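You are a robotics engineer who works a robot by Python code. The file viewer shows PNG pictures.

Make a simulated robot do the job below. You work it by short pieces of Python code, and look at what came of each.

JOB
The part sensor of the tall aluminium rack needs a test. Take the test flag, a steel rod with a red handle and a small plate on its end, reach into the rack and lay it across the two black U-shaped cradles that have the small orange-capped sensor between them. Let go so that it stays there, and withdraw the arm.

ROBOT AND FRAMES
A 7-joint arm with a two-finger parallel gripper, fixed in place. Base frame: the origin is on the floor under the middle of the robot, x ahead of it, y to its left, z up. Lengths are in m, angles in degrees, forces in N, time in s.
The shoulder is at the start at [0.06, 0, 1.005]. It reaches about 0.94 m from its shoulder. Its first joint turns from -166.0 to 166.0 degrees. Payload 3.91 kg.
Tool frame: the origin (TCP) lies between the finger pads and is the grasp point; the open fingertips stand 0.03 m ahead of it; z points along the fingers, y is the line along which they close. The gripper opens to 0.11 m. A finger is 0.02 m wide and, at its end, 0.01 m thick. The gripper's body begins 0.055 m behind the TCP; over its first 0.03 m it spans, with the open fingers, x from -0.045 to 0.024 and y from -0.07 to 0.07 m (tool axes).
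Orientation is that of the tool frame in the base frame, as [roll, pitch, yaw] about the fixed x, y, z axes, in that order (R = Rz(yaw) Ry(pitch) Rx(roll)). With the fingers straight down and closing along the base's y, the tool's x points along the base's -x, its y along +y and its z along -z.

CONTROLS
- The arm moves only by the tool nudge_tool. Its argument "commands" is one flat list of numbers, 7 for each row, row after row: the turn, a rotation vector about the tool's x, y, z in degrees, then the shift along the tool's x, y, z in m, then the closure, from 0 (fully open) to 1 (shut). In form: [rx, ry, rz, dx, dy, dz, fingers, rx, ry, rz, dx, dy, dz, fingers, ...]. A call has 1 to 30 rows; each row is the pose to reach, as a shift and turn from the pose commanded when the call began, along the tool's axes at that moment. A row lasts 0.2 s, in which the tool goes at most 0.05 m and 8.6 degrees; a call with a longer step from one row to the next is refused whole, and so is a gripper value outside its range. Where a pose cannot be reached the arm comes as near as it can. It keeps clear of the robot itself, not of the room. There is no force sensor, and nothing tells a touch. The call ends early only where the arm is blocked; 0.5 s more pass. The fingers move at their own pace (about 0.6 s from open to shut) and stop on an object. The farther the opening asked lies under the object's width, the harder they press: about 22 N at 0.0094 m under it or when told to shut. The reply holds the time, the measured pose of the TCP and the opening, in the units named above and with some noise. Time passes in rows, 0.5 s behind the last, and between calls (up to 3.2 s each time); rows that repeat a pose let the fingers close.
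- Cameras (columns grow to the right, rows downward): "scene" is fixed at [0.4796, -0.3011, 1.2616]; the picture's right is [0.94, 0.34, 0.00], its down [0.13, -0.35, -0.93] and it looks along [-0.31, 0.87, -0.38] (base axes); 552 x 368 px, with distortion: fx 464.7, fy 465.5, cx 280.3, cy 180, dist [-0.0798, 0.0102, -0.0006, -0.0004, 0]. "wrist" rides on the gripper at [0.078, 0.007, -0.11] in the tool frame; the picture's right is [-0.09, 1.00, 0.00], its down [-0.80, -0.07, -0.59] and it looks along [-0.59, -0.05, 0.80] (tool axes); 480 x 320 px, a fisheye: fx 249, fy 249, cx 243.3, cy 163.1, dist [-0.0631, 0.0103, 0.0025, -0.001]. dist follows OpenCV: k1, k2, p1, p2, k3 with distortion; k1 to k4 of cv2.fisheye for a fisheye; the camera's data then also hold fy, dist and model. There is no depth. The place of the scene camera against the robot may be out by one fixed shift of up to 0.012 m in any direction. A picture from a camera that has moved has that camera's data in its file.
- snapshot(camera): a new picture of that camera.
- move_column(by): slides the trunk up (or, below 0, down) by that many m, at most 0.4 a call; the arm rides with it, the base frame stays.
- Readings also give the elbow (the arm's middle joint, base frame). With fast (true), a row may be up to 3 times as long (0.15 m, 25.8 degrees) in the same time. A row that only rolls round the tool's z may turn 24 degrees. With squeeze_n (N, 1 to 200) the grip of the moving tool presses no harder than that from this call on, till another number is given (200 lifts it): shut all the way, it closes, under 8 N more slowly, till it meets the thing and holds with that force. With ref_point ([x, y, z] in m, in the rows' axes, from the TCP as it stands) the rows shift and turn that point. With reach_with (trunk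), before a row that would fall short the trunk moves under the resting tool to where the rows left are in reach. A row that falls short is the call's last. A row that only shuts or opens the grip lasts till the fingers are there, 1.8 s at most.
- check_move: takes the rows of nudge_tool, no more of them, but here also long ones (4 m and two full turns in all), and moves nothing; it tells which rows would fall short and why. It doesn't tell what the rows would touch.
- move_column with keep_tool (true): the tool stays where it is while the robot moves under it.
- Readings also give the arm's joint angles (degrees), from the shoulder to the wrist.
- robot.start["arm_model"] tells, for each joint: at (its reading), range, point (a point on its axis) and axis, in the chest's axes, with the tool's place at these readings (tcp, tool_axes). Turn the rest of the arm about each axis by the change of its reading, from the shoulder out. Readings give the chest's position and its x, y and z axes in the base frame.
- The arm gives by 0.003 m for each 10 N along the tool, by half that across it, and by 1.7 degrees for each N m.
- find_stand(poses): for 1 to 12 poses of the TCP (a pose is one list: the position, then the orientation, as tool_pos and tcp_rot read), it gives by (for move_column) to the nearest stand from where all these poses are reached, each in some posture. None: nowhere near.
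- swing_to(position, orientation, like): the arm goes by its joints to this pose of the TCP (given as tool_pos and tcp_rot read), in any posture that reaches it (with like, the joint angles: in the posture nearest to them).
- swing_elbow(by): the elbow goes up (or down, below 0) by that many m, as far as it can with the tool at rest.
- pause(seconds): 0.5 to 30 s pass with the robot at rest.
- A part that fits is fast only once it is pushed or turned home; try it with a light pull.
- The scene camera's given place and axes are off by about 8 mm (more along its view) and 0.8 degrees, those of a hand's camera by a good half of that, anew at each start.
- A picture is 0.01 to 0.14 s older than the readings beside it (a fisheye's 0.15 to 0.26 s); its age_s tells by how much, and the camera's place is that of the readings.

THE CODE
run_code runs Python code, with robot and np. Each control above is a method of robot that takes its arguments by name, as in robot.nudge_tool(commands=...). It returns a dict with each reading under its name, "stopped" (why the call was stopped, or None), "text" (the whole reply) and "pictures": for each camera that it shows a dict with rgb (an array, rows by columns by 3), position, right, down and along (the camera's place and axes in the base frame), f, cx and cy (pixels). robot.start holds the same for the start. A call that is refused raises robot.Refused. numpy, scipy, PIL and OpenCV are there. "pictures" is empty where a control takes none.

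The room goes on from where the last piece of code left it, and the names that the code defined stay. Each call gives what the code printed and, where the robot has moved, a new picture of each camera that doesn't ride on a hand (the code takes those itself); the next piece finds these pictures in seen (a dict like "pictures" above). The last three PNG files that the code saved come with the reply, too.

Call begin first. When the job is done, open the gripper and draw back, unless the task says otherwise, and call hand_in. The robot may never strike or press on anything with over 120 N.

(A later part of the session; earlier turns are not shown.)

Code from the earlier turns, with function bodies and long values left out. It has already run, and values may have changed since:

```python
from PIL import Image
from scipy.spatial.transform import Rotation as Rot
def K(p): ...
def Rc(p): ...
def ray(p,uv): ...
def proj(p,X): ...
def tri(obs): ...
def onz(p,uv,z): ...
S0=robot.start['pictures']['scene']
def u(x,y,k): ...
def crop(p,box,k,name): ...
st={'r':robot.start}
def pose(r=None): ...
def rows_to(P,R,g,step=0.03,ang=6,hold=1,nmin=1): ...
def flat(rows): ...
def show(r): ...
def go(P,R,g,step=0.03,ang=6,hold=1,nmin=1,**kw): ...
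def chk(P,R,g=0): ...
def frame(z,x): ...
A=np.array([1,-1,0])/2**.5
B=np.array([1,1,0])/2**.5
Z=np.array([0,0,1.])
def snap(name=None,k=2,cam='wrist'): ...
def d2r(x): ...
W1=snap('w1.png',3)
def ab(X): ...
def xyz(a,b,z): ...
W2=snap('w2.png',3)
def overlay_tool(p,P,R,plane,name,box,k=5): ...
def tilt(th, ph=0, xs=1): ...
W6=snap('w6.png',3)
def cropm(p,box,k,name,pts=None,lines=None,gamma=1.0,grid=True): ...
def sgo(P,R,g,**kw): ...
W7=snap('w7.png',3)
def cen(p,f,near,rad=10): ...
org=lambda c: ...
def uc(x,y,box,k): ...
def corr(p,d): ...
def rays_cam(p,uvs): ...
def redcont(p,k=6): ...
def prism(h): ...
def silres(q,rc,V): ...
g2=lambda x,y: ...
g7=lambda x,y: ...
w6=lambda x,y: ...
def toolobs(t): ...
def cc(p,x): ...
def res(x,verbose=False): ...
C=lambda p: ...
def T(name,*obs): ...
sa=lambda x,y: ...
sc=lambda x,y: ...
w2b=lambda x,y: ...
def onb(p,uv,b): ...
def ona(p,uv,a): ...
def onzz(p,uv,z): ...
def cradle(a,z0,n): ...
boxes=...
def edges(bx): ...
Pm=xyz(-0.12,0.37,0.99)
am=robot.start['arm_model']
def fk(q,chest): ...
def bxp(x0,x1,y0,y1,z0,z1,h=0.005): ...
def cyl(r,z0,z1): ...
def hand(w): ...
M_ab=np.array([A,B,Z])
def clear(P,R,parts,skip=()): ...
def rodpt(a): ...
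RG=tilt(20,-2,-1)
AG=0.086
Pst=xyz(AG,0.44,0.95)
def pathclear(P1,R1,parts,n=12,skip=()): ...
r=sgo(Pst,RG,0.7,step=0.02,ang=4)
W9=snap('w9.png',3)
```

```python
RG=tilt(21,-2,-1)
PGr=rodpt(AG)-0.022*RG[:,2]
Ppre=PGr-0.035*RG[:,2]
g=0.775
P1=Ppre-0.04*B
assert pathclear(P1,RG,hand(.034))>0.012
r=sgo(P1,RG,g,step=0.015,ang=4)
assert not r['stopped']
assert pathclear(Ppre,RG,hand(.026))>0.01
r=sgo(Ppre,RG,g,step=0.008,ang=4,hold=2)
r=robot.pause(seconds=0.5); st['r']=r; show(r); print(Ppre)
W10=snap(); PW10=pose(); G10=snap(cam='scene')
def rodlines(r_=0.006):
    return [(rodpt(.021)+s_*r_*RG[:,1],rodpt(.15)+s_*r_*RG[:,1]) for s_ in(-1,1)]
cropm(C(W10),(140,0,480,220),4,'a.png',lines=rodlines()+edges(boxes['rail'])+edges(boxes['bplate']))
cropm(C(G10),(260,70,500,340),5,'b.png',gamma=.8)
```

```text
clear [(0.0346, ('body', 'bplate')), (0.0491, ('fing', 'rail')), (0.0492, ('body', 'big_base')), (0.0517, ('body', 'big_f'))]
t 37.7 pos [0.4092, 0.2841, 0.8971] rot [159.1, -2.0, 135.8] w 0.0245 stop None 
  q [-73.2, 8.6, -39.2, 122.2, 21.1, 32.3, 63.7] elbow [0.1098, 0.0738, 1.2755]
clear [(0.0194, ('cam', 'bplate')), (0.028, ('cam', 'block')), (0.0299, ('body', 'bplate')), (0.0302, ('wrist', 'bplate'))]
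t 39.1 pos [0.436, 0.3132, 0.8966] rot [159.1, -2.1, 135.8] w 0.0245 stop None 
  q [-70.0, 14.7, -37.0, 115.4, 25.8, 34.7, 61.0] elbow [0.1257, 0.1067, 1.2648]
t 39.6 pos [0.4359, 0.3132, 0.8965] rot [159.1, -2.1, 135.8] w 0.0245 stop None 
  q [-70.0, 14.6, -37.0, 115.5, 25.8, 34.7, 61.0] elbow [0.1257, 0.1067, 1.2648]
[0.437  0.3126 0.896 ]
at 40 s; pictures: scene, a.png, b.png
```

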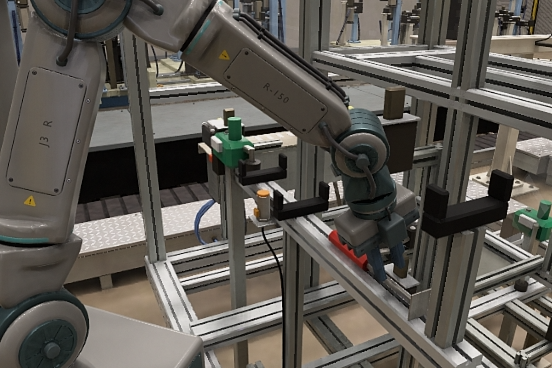

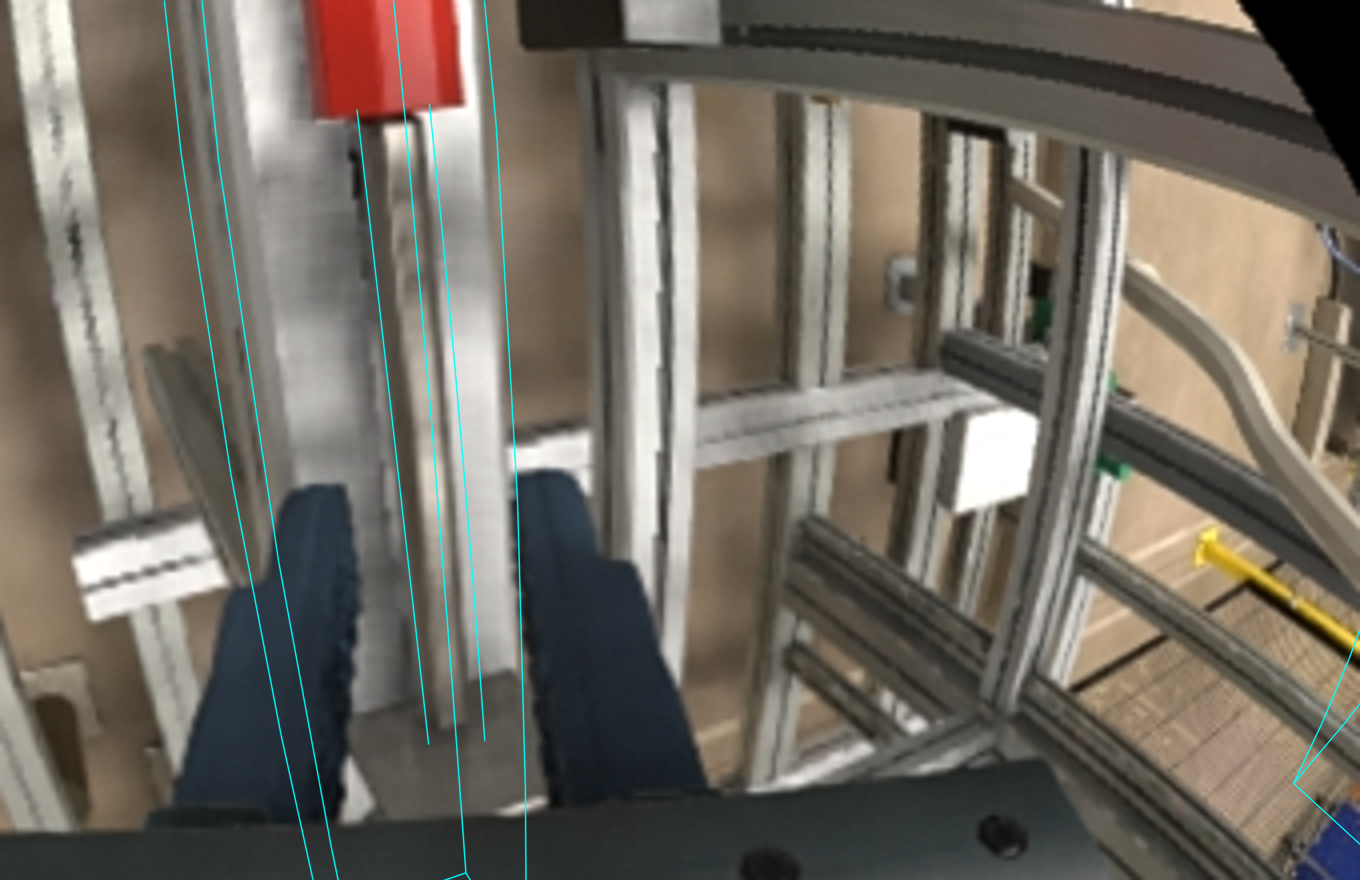

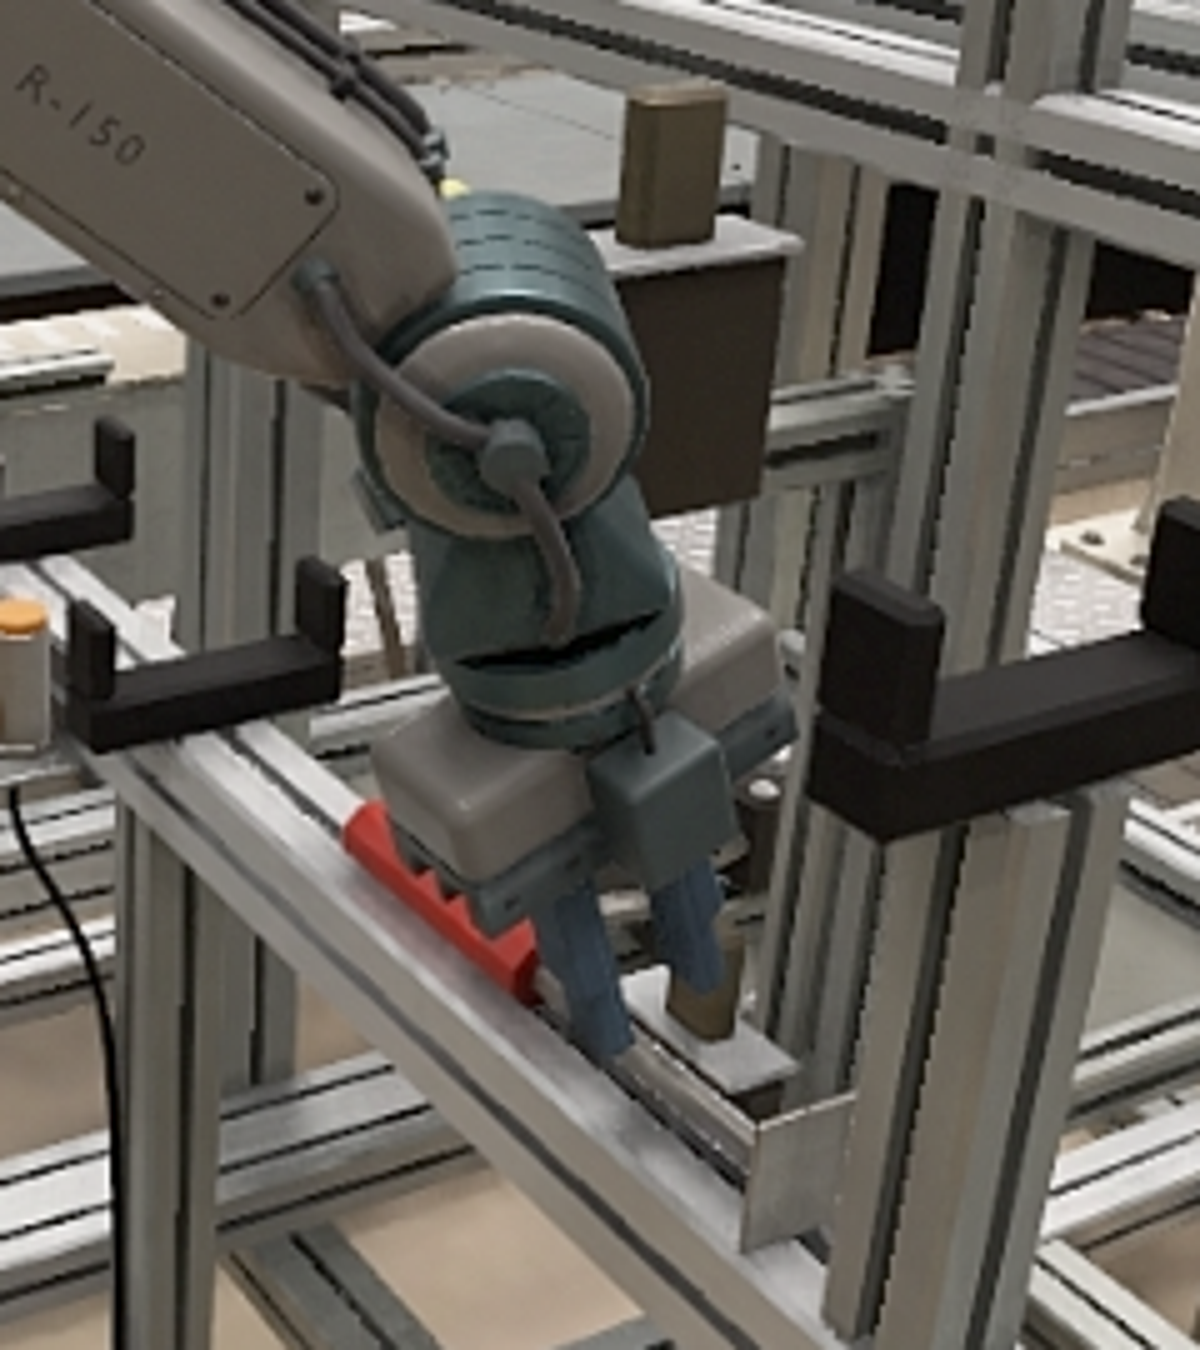

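```python
T('rod at plate',(W9,u(910,394,3)),(W10,uc(440,720,(140,0),4)))
T('plate top back',(W9,u(1003,426,3)),(W7,uc(64,239,(125,20),7)),(W2,uc(291,485,(90,30),8)))
PGr2=PGr-0.0015*RG[:,1]+0.0005*RG[:,2]
r=sgo(PGr2-0.012*RG[:,2],RG,g,step=0.006,hold=2)
assert not r['stopped']
r=sgo(PGr2,RG,g,step=0.003,hold=2)
r=robot.pause(seconds=0.5); st['r']=r; show(r); print(PGr2, RG.T@(pose()[0]-PGr2))
W11=snap(); PW11=pose(); G11=snap(cam='scene')
cropm(C(W11),(170,0,340,220),5,'a.png',lines=rodlines())
cropm(C(G11),(340,230,450,330),10,'b.png',gamma=.8)
```

```text
rod at plate abz [0.1447 0.5479 0.8422] err [0.0007 0.0007]
plate top back abz [0.1508 0.5737 0.8677] err [0.001  0.0005 0.0005]
t 41.1 pos [0.442, 0.321, 0.8739] rot [159.0, -2.0, 135.8] w 0.0245 stop None 
  q [-67.4, 17.7, -34.5, 115.6, 29.7, 32.3, 57.5] elbow [0.1353, 0.1253, 1.2571]
t 42.4 pos [0.4436, 0.3198, 0.8608] rot [158.9, -1.7, 135.8] w 0.0244 stop None 
  q [-66.2, 19.0, -33.4, 116.1, 31.2, 30.5, 56.0] elbow [0.1401, 0.132, 1.2561]
t 42.9 pos [0.4436, 0.3197, 0.8608] rot [158.9, -1.6, 135.8] w 0.0242 stop None 
  q [-66.3, 19.0, -33.4, 116.1, 31.2, 30.5, 56.0] elbow [0.1401, 0.132, 1.2561]
[0.4442 0.3215 0.8623] [-0.0009 -0.0021  0.0008]
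at 43 s; pictures: scene, a.png, b.png
```

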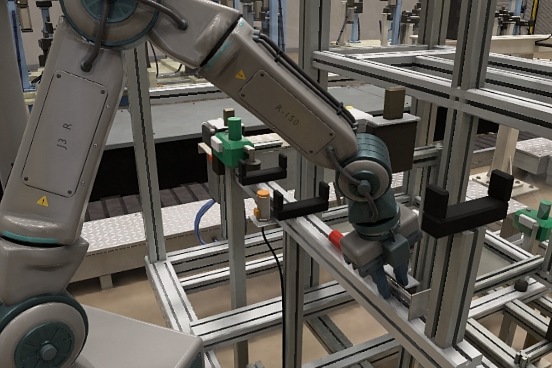

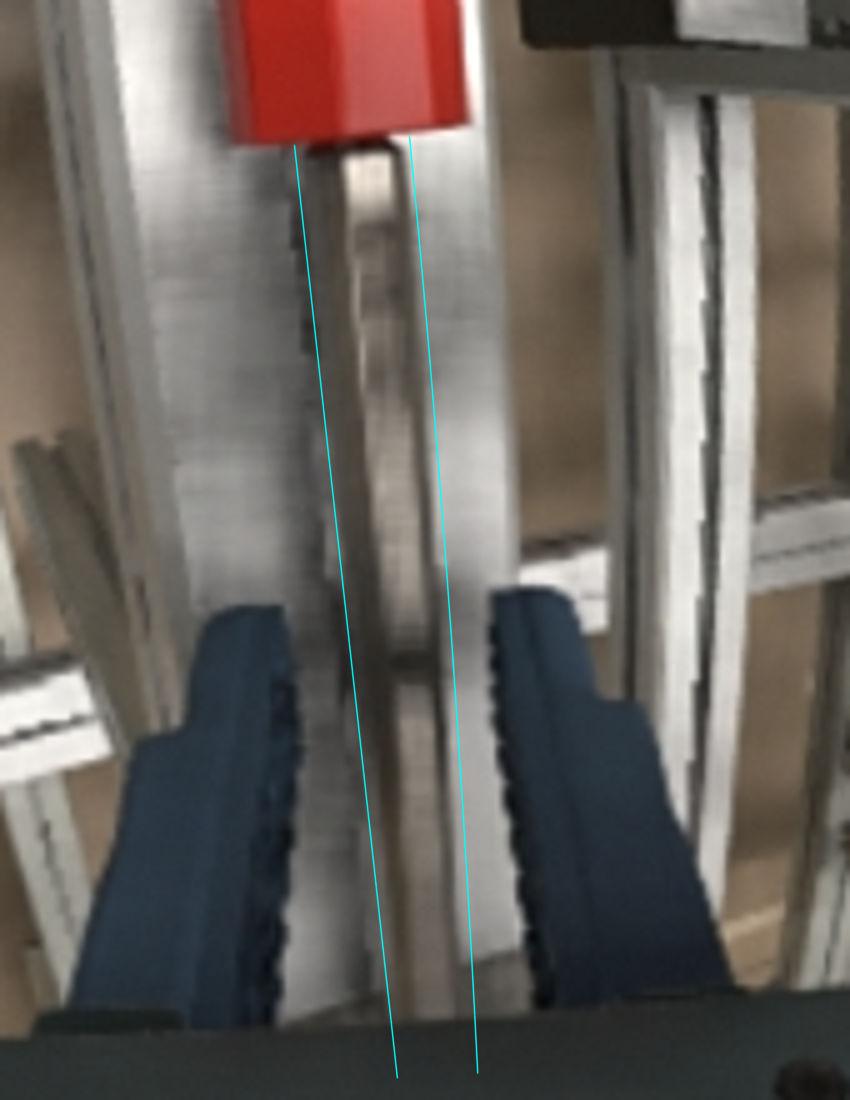

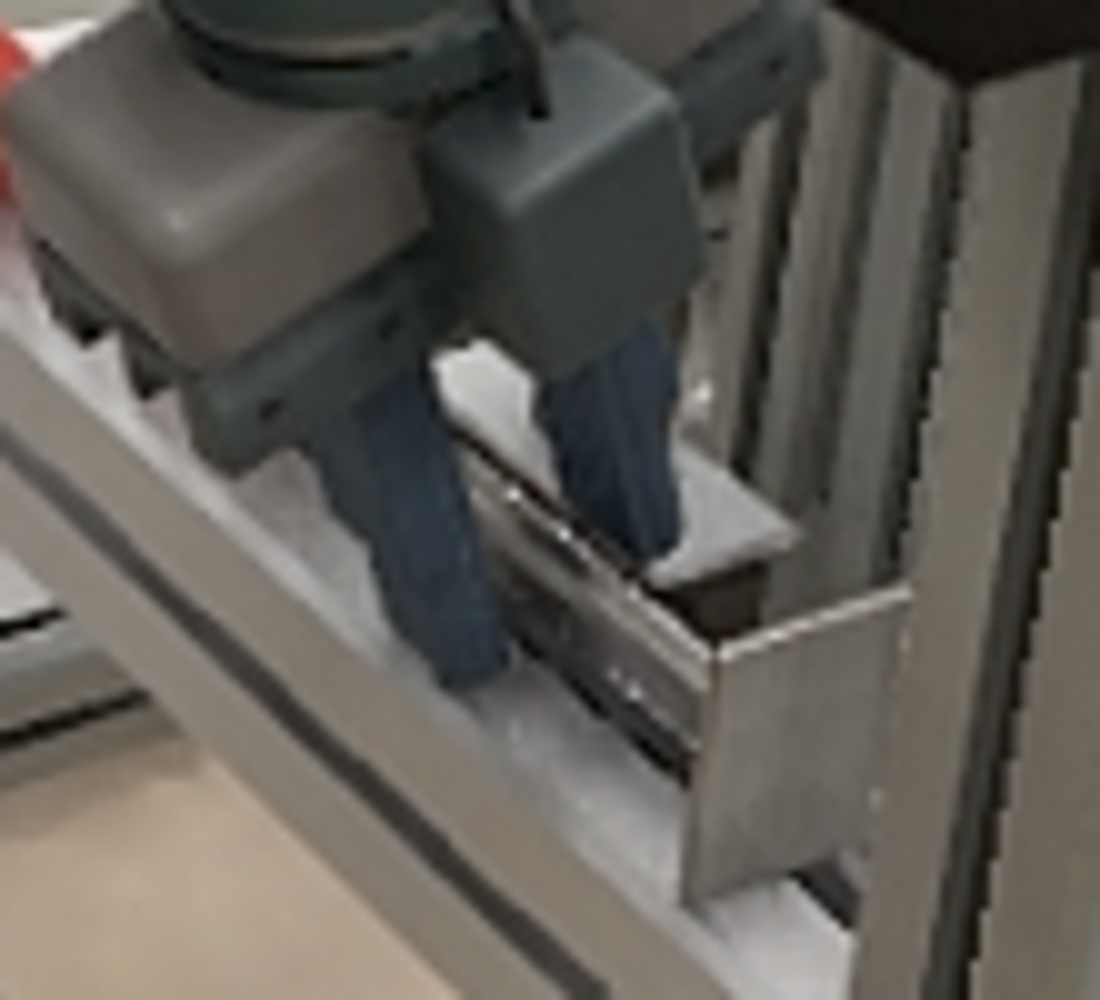

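```python
r=robot.nudge_tool(commands=flat([[0,0,0,0,0.0005,0,0.85],[0,0,0,0,0.0005,0,0.9],[0,0,0,0,0.0005,0,1],[0,0,0,0,0.0005,0,1],[0,0,0,0,0.0005,0,1]])); st['r']=r; show(r)
W12=snap(); PW12=pose()
up=RG.T@(-RG[:,2]*0.006+Z*0.007)
r=robot.nudge_tool(commands=flat([[0,0,0,*(up*i/4),1] for i in (1,2,3,4,4)])); st['r']=r; show(r)
r=robot.pause(seconds=0.6); st['r']=r; show(r)
W13=snap(); PW13=pose(); G13=snap(cam='scene')
Image.fromarray(np.hstack([cropm(W12,(170,0,340,220),4,None),cropm(W13,(170,0,340,220),4,None)])).save('a.png')
cropm(C(G13),(310,200,450,330),8,'b.png',gamma=.8)
```

```text
t 44.4 pos [0.4438, 0.32, 0.8607] rot [159.0, -1.6, 135.7] w 0.0125 stop None 
  q [-66.4, 19.1, -33.5, 116.0, 31.1, 30.7, 56.2] elbow [0.1407, 0.1345, 1.2578]
t 45.9 pos [0.443, 0.3183, 0.8739] rot [159.0, -1.5, 135.9] w 0.0096 stop None 
  q [-67.5, 17.6, -34.6, 115.8, 29.0, 31.9, 58.0] elbow [0.1339, 0.1266, 1.2616]
t 46.5 pos [0.4433, 0.3183, 0.8743] rot [159.0, -1.5, 135.9] w 0.0096 stop None 
  q [-67.5, 17.6, -34.7, 115.7, 28.9, 32.0, 58.0] elbow [0.1339, 0.1266, 1.2616]
at 46 s; pictures: scene, a.png, b.png
```

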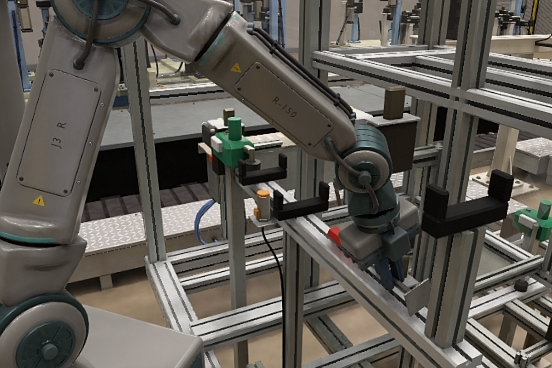

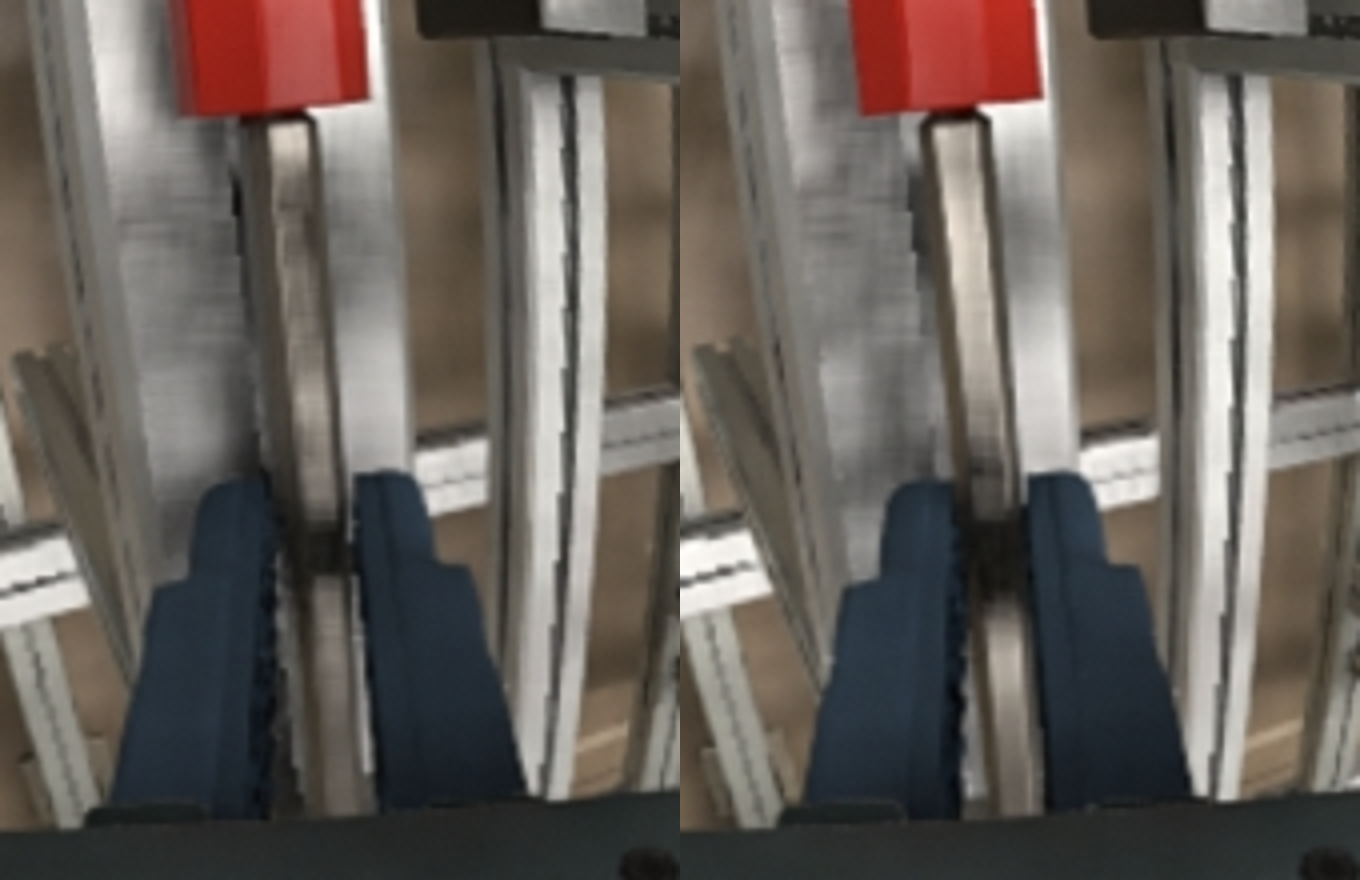

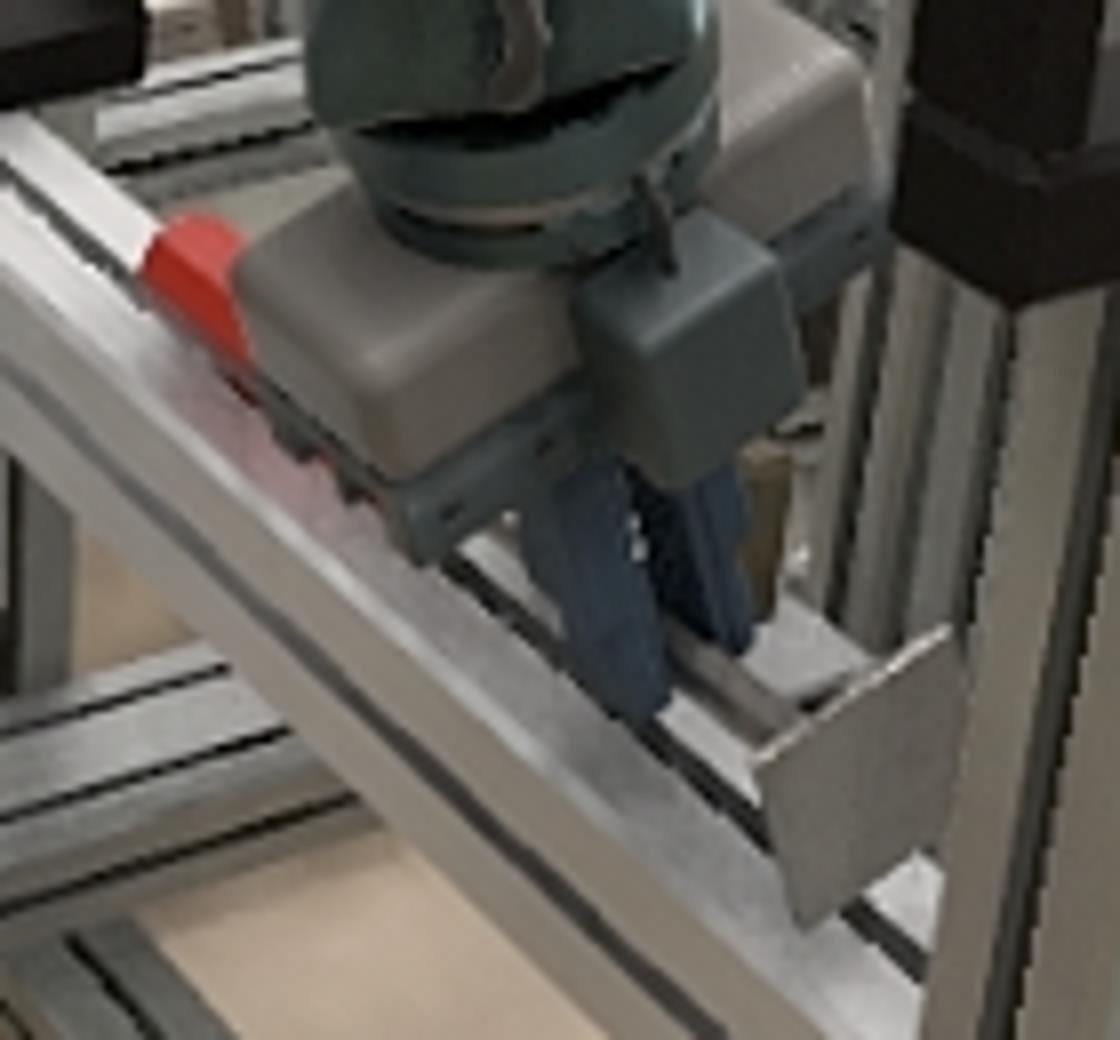

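```python
r=robot.nudge_tool(commands=flat([[0,0,0,0,-0.001*i,-0.004*i,1] for i in (1,2,3,4,4)])); st['r']=r; show(r)
r=robot.pause(seconds=0.6); st['r']=r; show(r)
W14=snap(); PW14=pose(); G14=snap(cam='scene')
Image.fromarray(np.hstack([cropm(W13,(170,0,340,220),4,None),cropm(W14,(170,0,340,220),4,None)])).save('a.png')
# where the flag would be if rigid since the grasp
P0,R0=PW12
ends_t=[R0.T@(xyz(*e)-P0) for e in[(-.090,.5505,.8355),(.021,.549,.839),(.151,.5505,.8455)]]
print(ends_t)
P,R=PW14
cropm(C(G14),(300,190,450,330),8,'b.png',gamma=.8,pts=[P+R@e for e in ends_t])
```

```text
t 47.6 pos [0.4369, 0.3105, 0.8854] rot [159.0, -1.7, 135.9] w 0.0096 stop None 
  q [-69.0, 15.2, -36.0, 116.4, 26.2, 33.1, 60.1] elbow [0.1268, 0.1127, 1.2677]
t 48.2 pos [0.4372, 0.3104, 0.8852] rot [159.0, -1.5, 135.9] w 0.0096 stop None 
  q [-69.0, 15.2, -36.0, 116.4, 26.2, 33.1, 60.1] elbow [0.1277, 0.1135, 1.2641]
[array([0.1766, 0.0009, 0.0326]), array([0.0658, 0.0006, 0.0255]), array([-0.064 ,  0.0042,  0.016 ])]
at 48 s; pictures: scene, a.png, b.png
```

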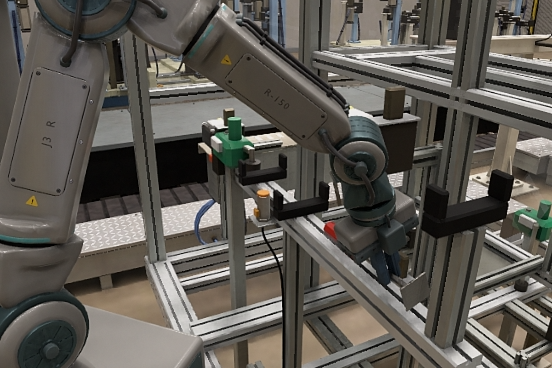

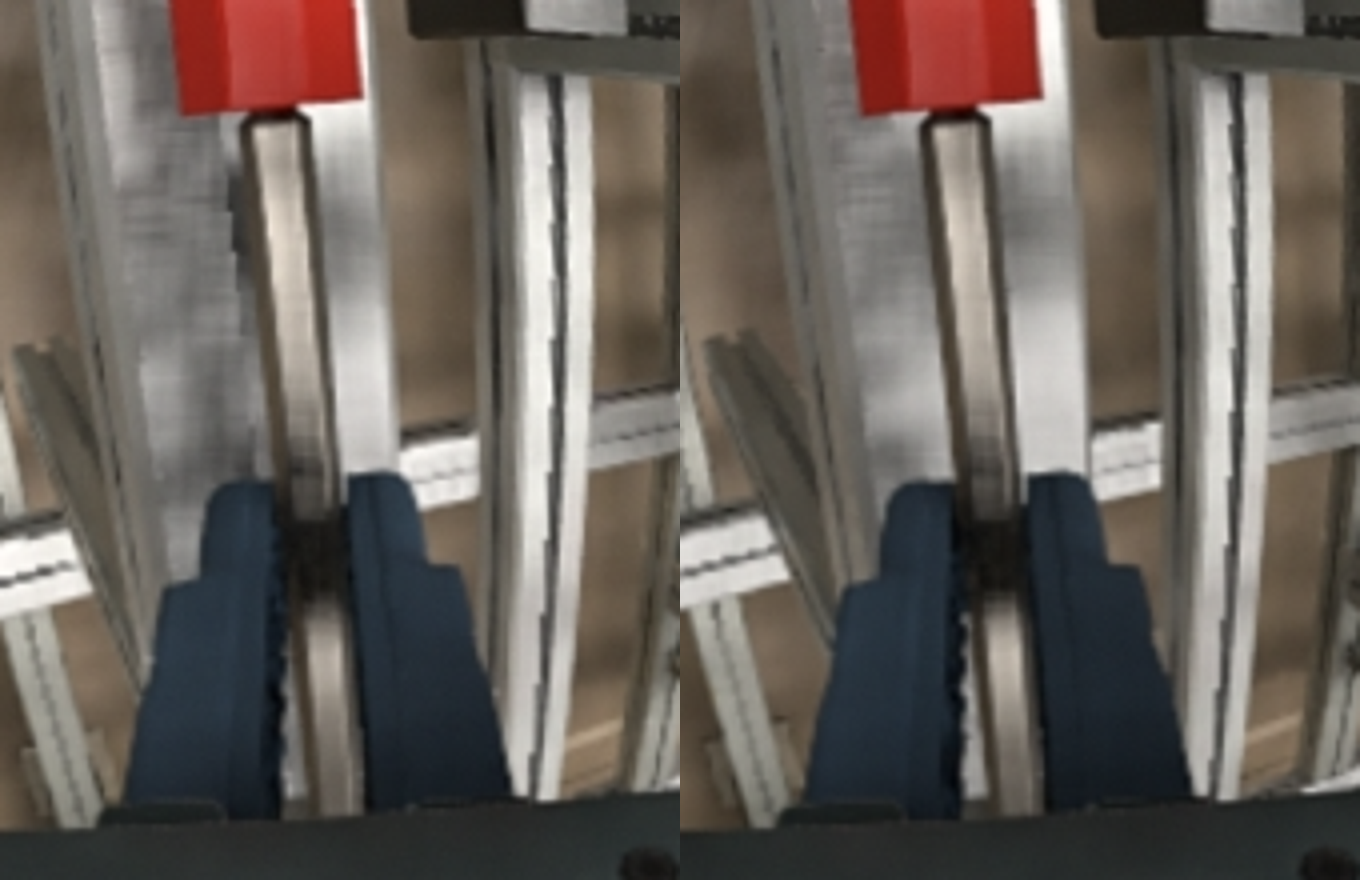

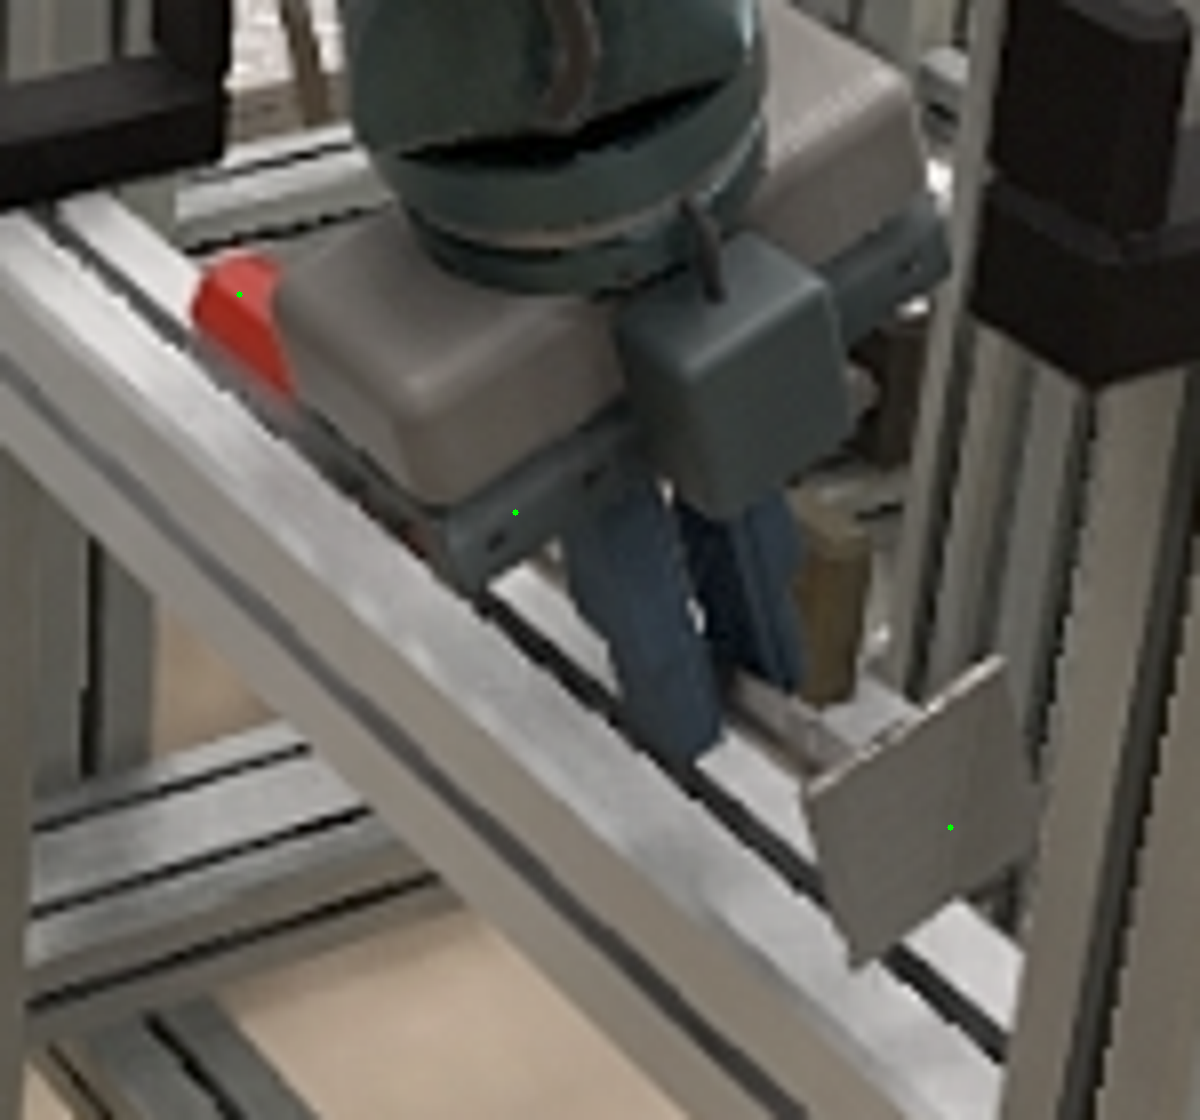

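```python
def bearing(obs):
    Am=[];bm=[]
    for p,uv in obs:
        o,d=ray(C(p),uv); n=np.array([-d[1],d[0]]);n/=np.linalg.norm(n);Am.append(n);bm.append(n@o[:2])
    X=np.linalg.lstsq(np.array(Am),np.array(bm),rcond=None)[0]; return ab([X[0],X[1],0])[:2]
p1=bearing([(S0,u(935,380,3)),(W1,u(985,300,3)),(W2,u(1215,400,3))]); print('post1',p1)
p2=bearing([(S0,u(1385,450,3)),(W2,u(637,300,3)),(W6,u(300,330,3))]); print('post2',p2)
for b_ in(.62,.64,.66): print(b_,onb(S0,u(940,158,3),b_),onb(S0,u(940,200,3),b_),onb(S0,u(1350,320,3),b_))
print([onb(W1,u(x,y,3),.64) for x,y in[(560,612),(800,602),(1000,587)]])
fl=np.vstack([np.array([[x,0.012*np.cos(a),0.0255+(x-.0658)*.07+0.012*np.sin(a)] for x in np.linspace(.066,.177,20) for a in np.linspace(0,6.28,16)]),
   np.array([[x,0.006*np.cos(a),0.0255+(x-.0658)*.07+0.006*np.sin(a)] for x in np.linspace(-.064,.066,25) for a in np.linspace(0,6.28,12)]),
   bxp(-.066,-.061,-.022,.022,-.006,.038)])
def held(): h=hand(.012); h['flag']=fl; return h
Pn=pose()[0]-0.02*RG[:,2]-0.02*B
assert pathclear(Pn,RG,held())>0.01
r=sgo(Pn,RG,1,step=0.008,hold=0)
Pn=xyz(0.07,0.44,0.945)
assert pathclear(Pn,RG,held())>0.015
r=sgo(Pn,RG,1,step=0.012)
```

```text
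post1 [-0.5136  0.7364]
post2 [-0.0024  0.7495]
0.62 [-0.3129  0.62    1.1409] [-0.3112  0.62    1.1122] [0.0823 0.62   1.1143]
0.64 [-0.3482  0.64    1.1358] [-0.3464  0.64    1.1059] [0.0631 0.64   1.1081]
0.66 [-0.3834  0.66    1.1307] [-0.3816  0.66    1.0996] [0.0439 0.66   1.1019]
[array([-0.1603,  0.64  ,  1.0927]), array([-0.3172,  0.64  ,  1.0936]), array([-0.4503,  0.64  ,  1.0948])]
clear [(0.0151, ('flag', 'rail')), (0.0214, ('cam', 'bplate')), (0.0238, ('flag', 'post')), (0.0262, ('fing', 'rail'))]
t 49.7 pos [0.4188, 0.2893, 0.9058] rot [159.0, -2.1, 135.3] w 0.0096 stop None 
  q [-71.6, 9.4, -38.2, 119.5, 20.7, 34.2, 64.6] elbow [0.1095, 0.0774, 1.278]
clear [(0.0231, ('flag', 'post')), (0.0313, ('body', 'bplate')), (0.0431, ('flag', 'rail')), (0.0448, ('body', 'big_base'))]
t 51.4 pos [0.3586, 0.2619, 0.9457] rot [158.9, -1.7, 135.9] w 0.0096 stop None 
  q [-76.6, -5.9, -35.1, 126.3, 0.0, 37.6, 85.4] elbow [0.0795, -0.013, 1.291]
at 51 s; pictures: scene
```

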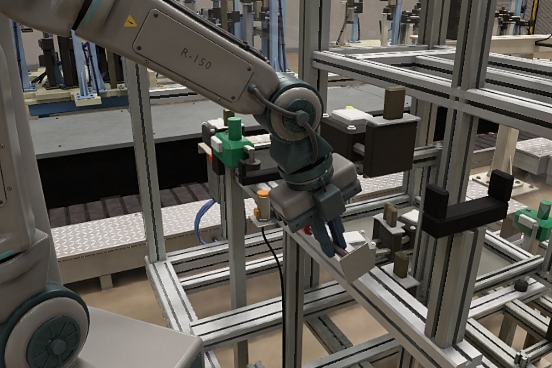

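```python
boxes['beam']=(-.52,.3,.70,.77,1.07,1.125); boxes['post1']=(-.545,-.485,.705,.77,.3,1.8); boxes['post2']=(-.03,.03,.715,.78,.3,1.8)
RP=tilt(0,-5.9,-1)
Pn=xyz(-0.10,0.435,0.96); Rn=tilt(10,-4,-1)
assert pathclear(Pn,Rn,held())>0.02
r=sgo(Pn,Rn,1,step=0.015,ang=2,hold=0); assert not r['stopped']
Pn=xyz(-0.25,0.45,0.96)
assert pathclear(Pn,RP,held())>0.02
r=sgo(Pn,RP,1,step=0.015,ang=2); assert not r['stopped']
r=robot.pause(seconds=0.6); st['r']=r
W15=snap(); PW15=pose(); G15=snap(cam='scene')
def flaglines(P,R):
    pl=[P+R@np.array([-.064,y,.0165+z]) for y,z in[(-.022,-.022),(.022,-.022),(.022,.022),(-.022,.022)]]
    ls=[(pl[i],pl[(i+1)%4]) for i in range(4)]
    for x in(.066,.177):
        ring=[P+R@np.array([x,.013*np.cos(a),.0209+.07*x+.013*np.sin(a)]) for a in np.radians(22.5+45*np.arange(8))]
        ls+=[(ring[i],ring[(i+1)%8]) for i in range(8)]
    return ls
Lc=[e for n,b_ in boxes.items() if n[:3] in('nea','far') for e in edges(b_)]
cropm(C(W15),(120,0,480,220),4,'a.png',lines=Lc+flaglines(*PW15),gamma=.7)
cropm(C(G15),(170,90,350,250),7,'b.png',lines=flaglines(*PW15),gamma=.8)
```

```text
clear [(0.0501, ('body', 'block')), (0.0541, ('body', 'bplate')), (0.0553, ('flag', 'near_f')), (0.0613, ('body', 'rods'))]
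t 54.4 pos [0.237, 0.3793, 0.9614] rot [169.9, -4.3, 136.0] w 0.0096 stop None 
  q [-84.1, 2.0, -20.0, 114.9, 1.8, 52.4, 107.6] elbow [0.0757, 0.0462, 1.2813]
clear [(0.0391, ('flag', 'near_f')), (0.0401, ('body', 'block')), (0.0523, ('fing', 'near_f')), (0.0611, ('flag', 'far_f'))]
t 57.0 pos [0.1435, 0.4944, 0.9587] rot [-179.9, -5.7, 135.0] w 0.0096 stop None 
  q [-93.9, 18.4, -19.6, 94.2, 12.1, 66.0, 115.8] elbow [0.0615, 0.1534, 1.255]
at 58 s; pictures: scene, a.png, b.png
```

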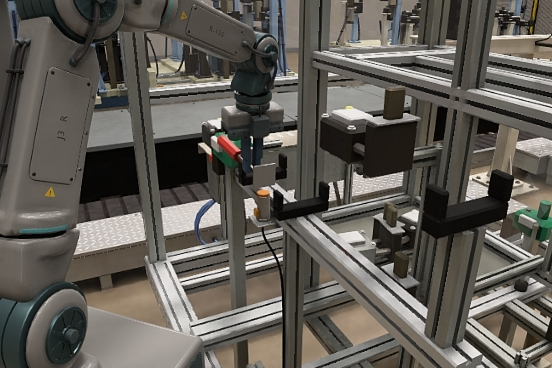

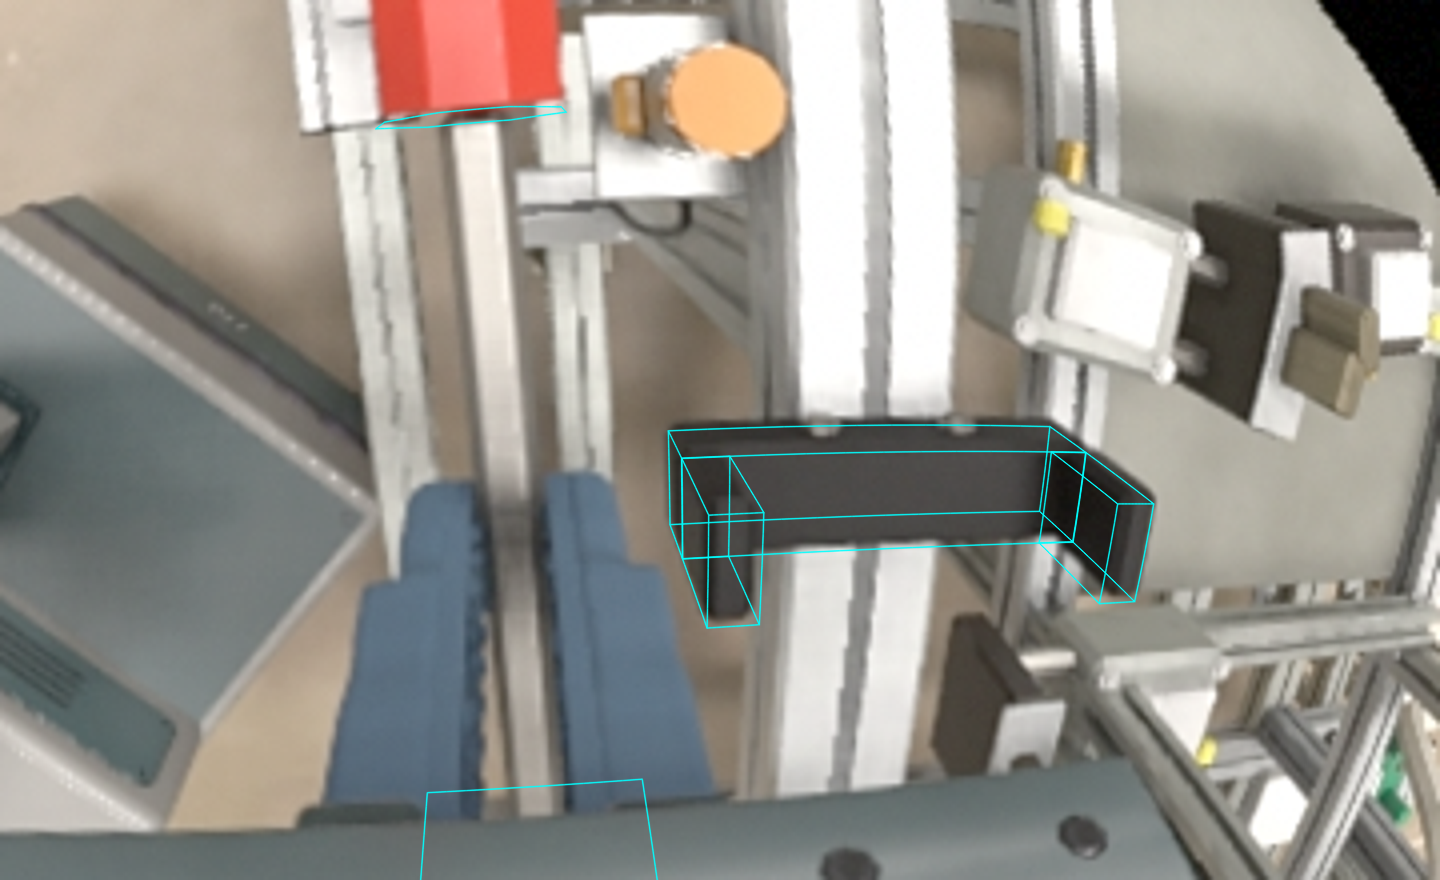

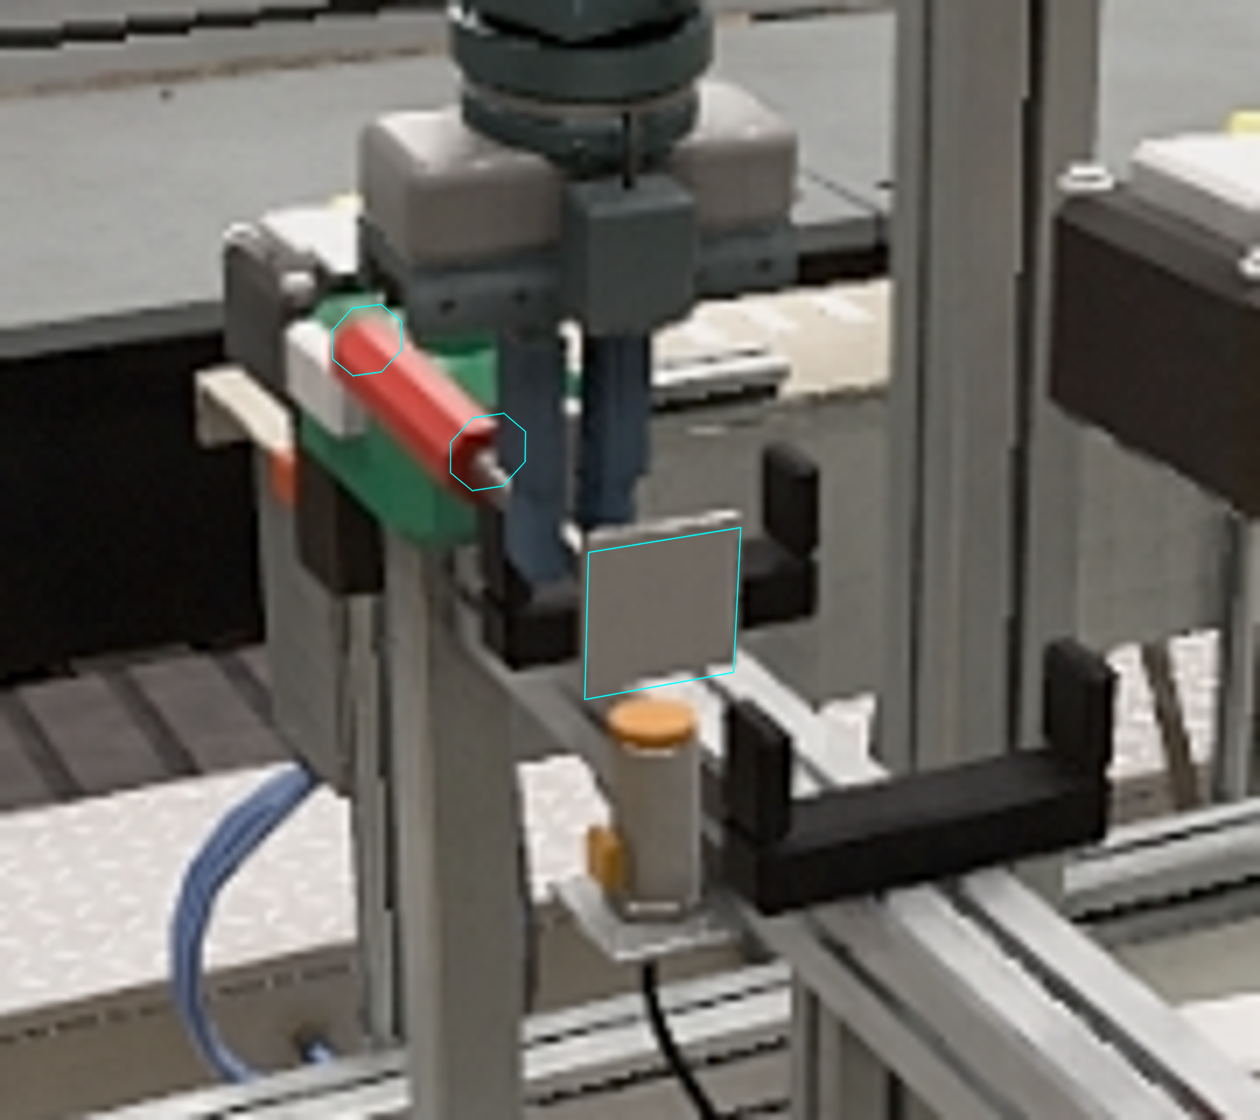

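```python
RP=tilt(0,-6.8,-1)
axt=lambda x:np.array([x,0,.0215+.085*x])
PP=xyz(-0.1905,0.549,0.8530)-RP@axt(-.064)
print('place TCP',ab(PP),'handle end',ab(PP+RP@axt(.177)),'tip',ab(PP+RP@np.array([0,0,.03])))
Pn=PP+0.08*Z
assert pathclear(Pn,RP,held())>0.015
r=sgo(Pn,RP,1,step=0.012,ang=2); assert not r['stopped']
Pn=PP+0.012*Z
pathclear(Pn,RP,held())
r=sgo(Pn,RP,1,step=0.008,ang=2,hold=2); assert not r['stopped']
r=robot.pause(seconds=0.6); st['r']=r; print('err',ab(pose()[0]-Pn))
W16=snap(); PW16=pose(); G16=snap(cam='scene')
cropm(C(W16),(60,0,440,220),4,'a.png',lines=Lc,gamma=.7)
cropm(C(G16),(210,120,360,240),9,'b.png',gamma=.7)
```

```text
place TCP [-0.2521  0.549   0.8765] handle end [-0.4322  0.549   0.8612] tip [-0.2557  0.549   0.8467]
clear [(0.0304, ('flag', 'near_f')), (0.0377, ('flag', 'near_b')), (0.0439, ('fing', 'near_f')), (0.0469, ('flag', 'far_f'))]
t 59.8 pos [0.2099, 0.5678, 0.9543] rot [180.0, -6.8, 135.0] w 0.0096 stop None 
  q [-84.9, 31.8, -18.7, 74.3, 16.7, 73.1, 109.5] elbow [0.0915, 0.2298, 1.2081]
clear [(0.0094, ('flag', 'near_base')), (0.0152, ('flag', 'far_base')), (0.0164, ('fing', 'near_base')), (0.018, ('flag', 'rail'))]
t 62.1 pos [0.21, 0.5652, 0.8882] rot [180.0, -6.8, 135.0] w 0.0096 stop None 
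  q [-84.6, 33.9, -17.5, 81.9, 17.7, 63.7, 107.6] elbow [0.0958, 0.2395, 1.2037]
err [ 0.0008 -0.0007 -0.0001]
at 63 s; pictures: scene, a.png, b.png
```

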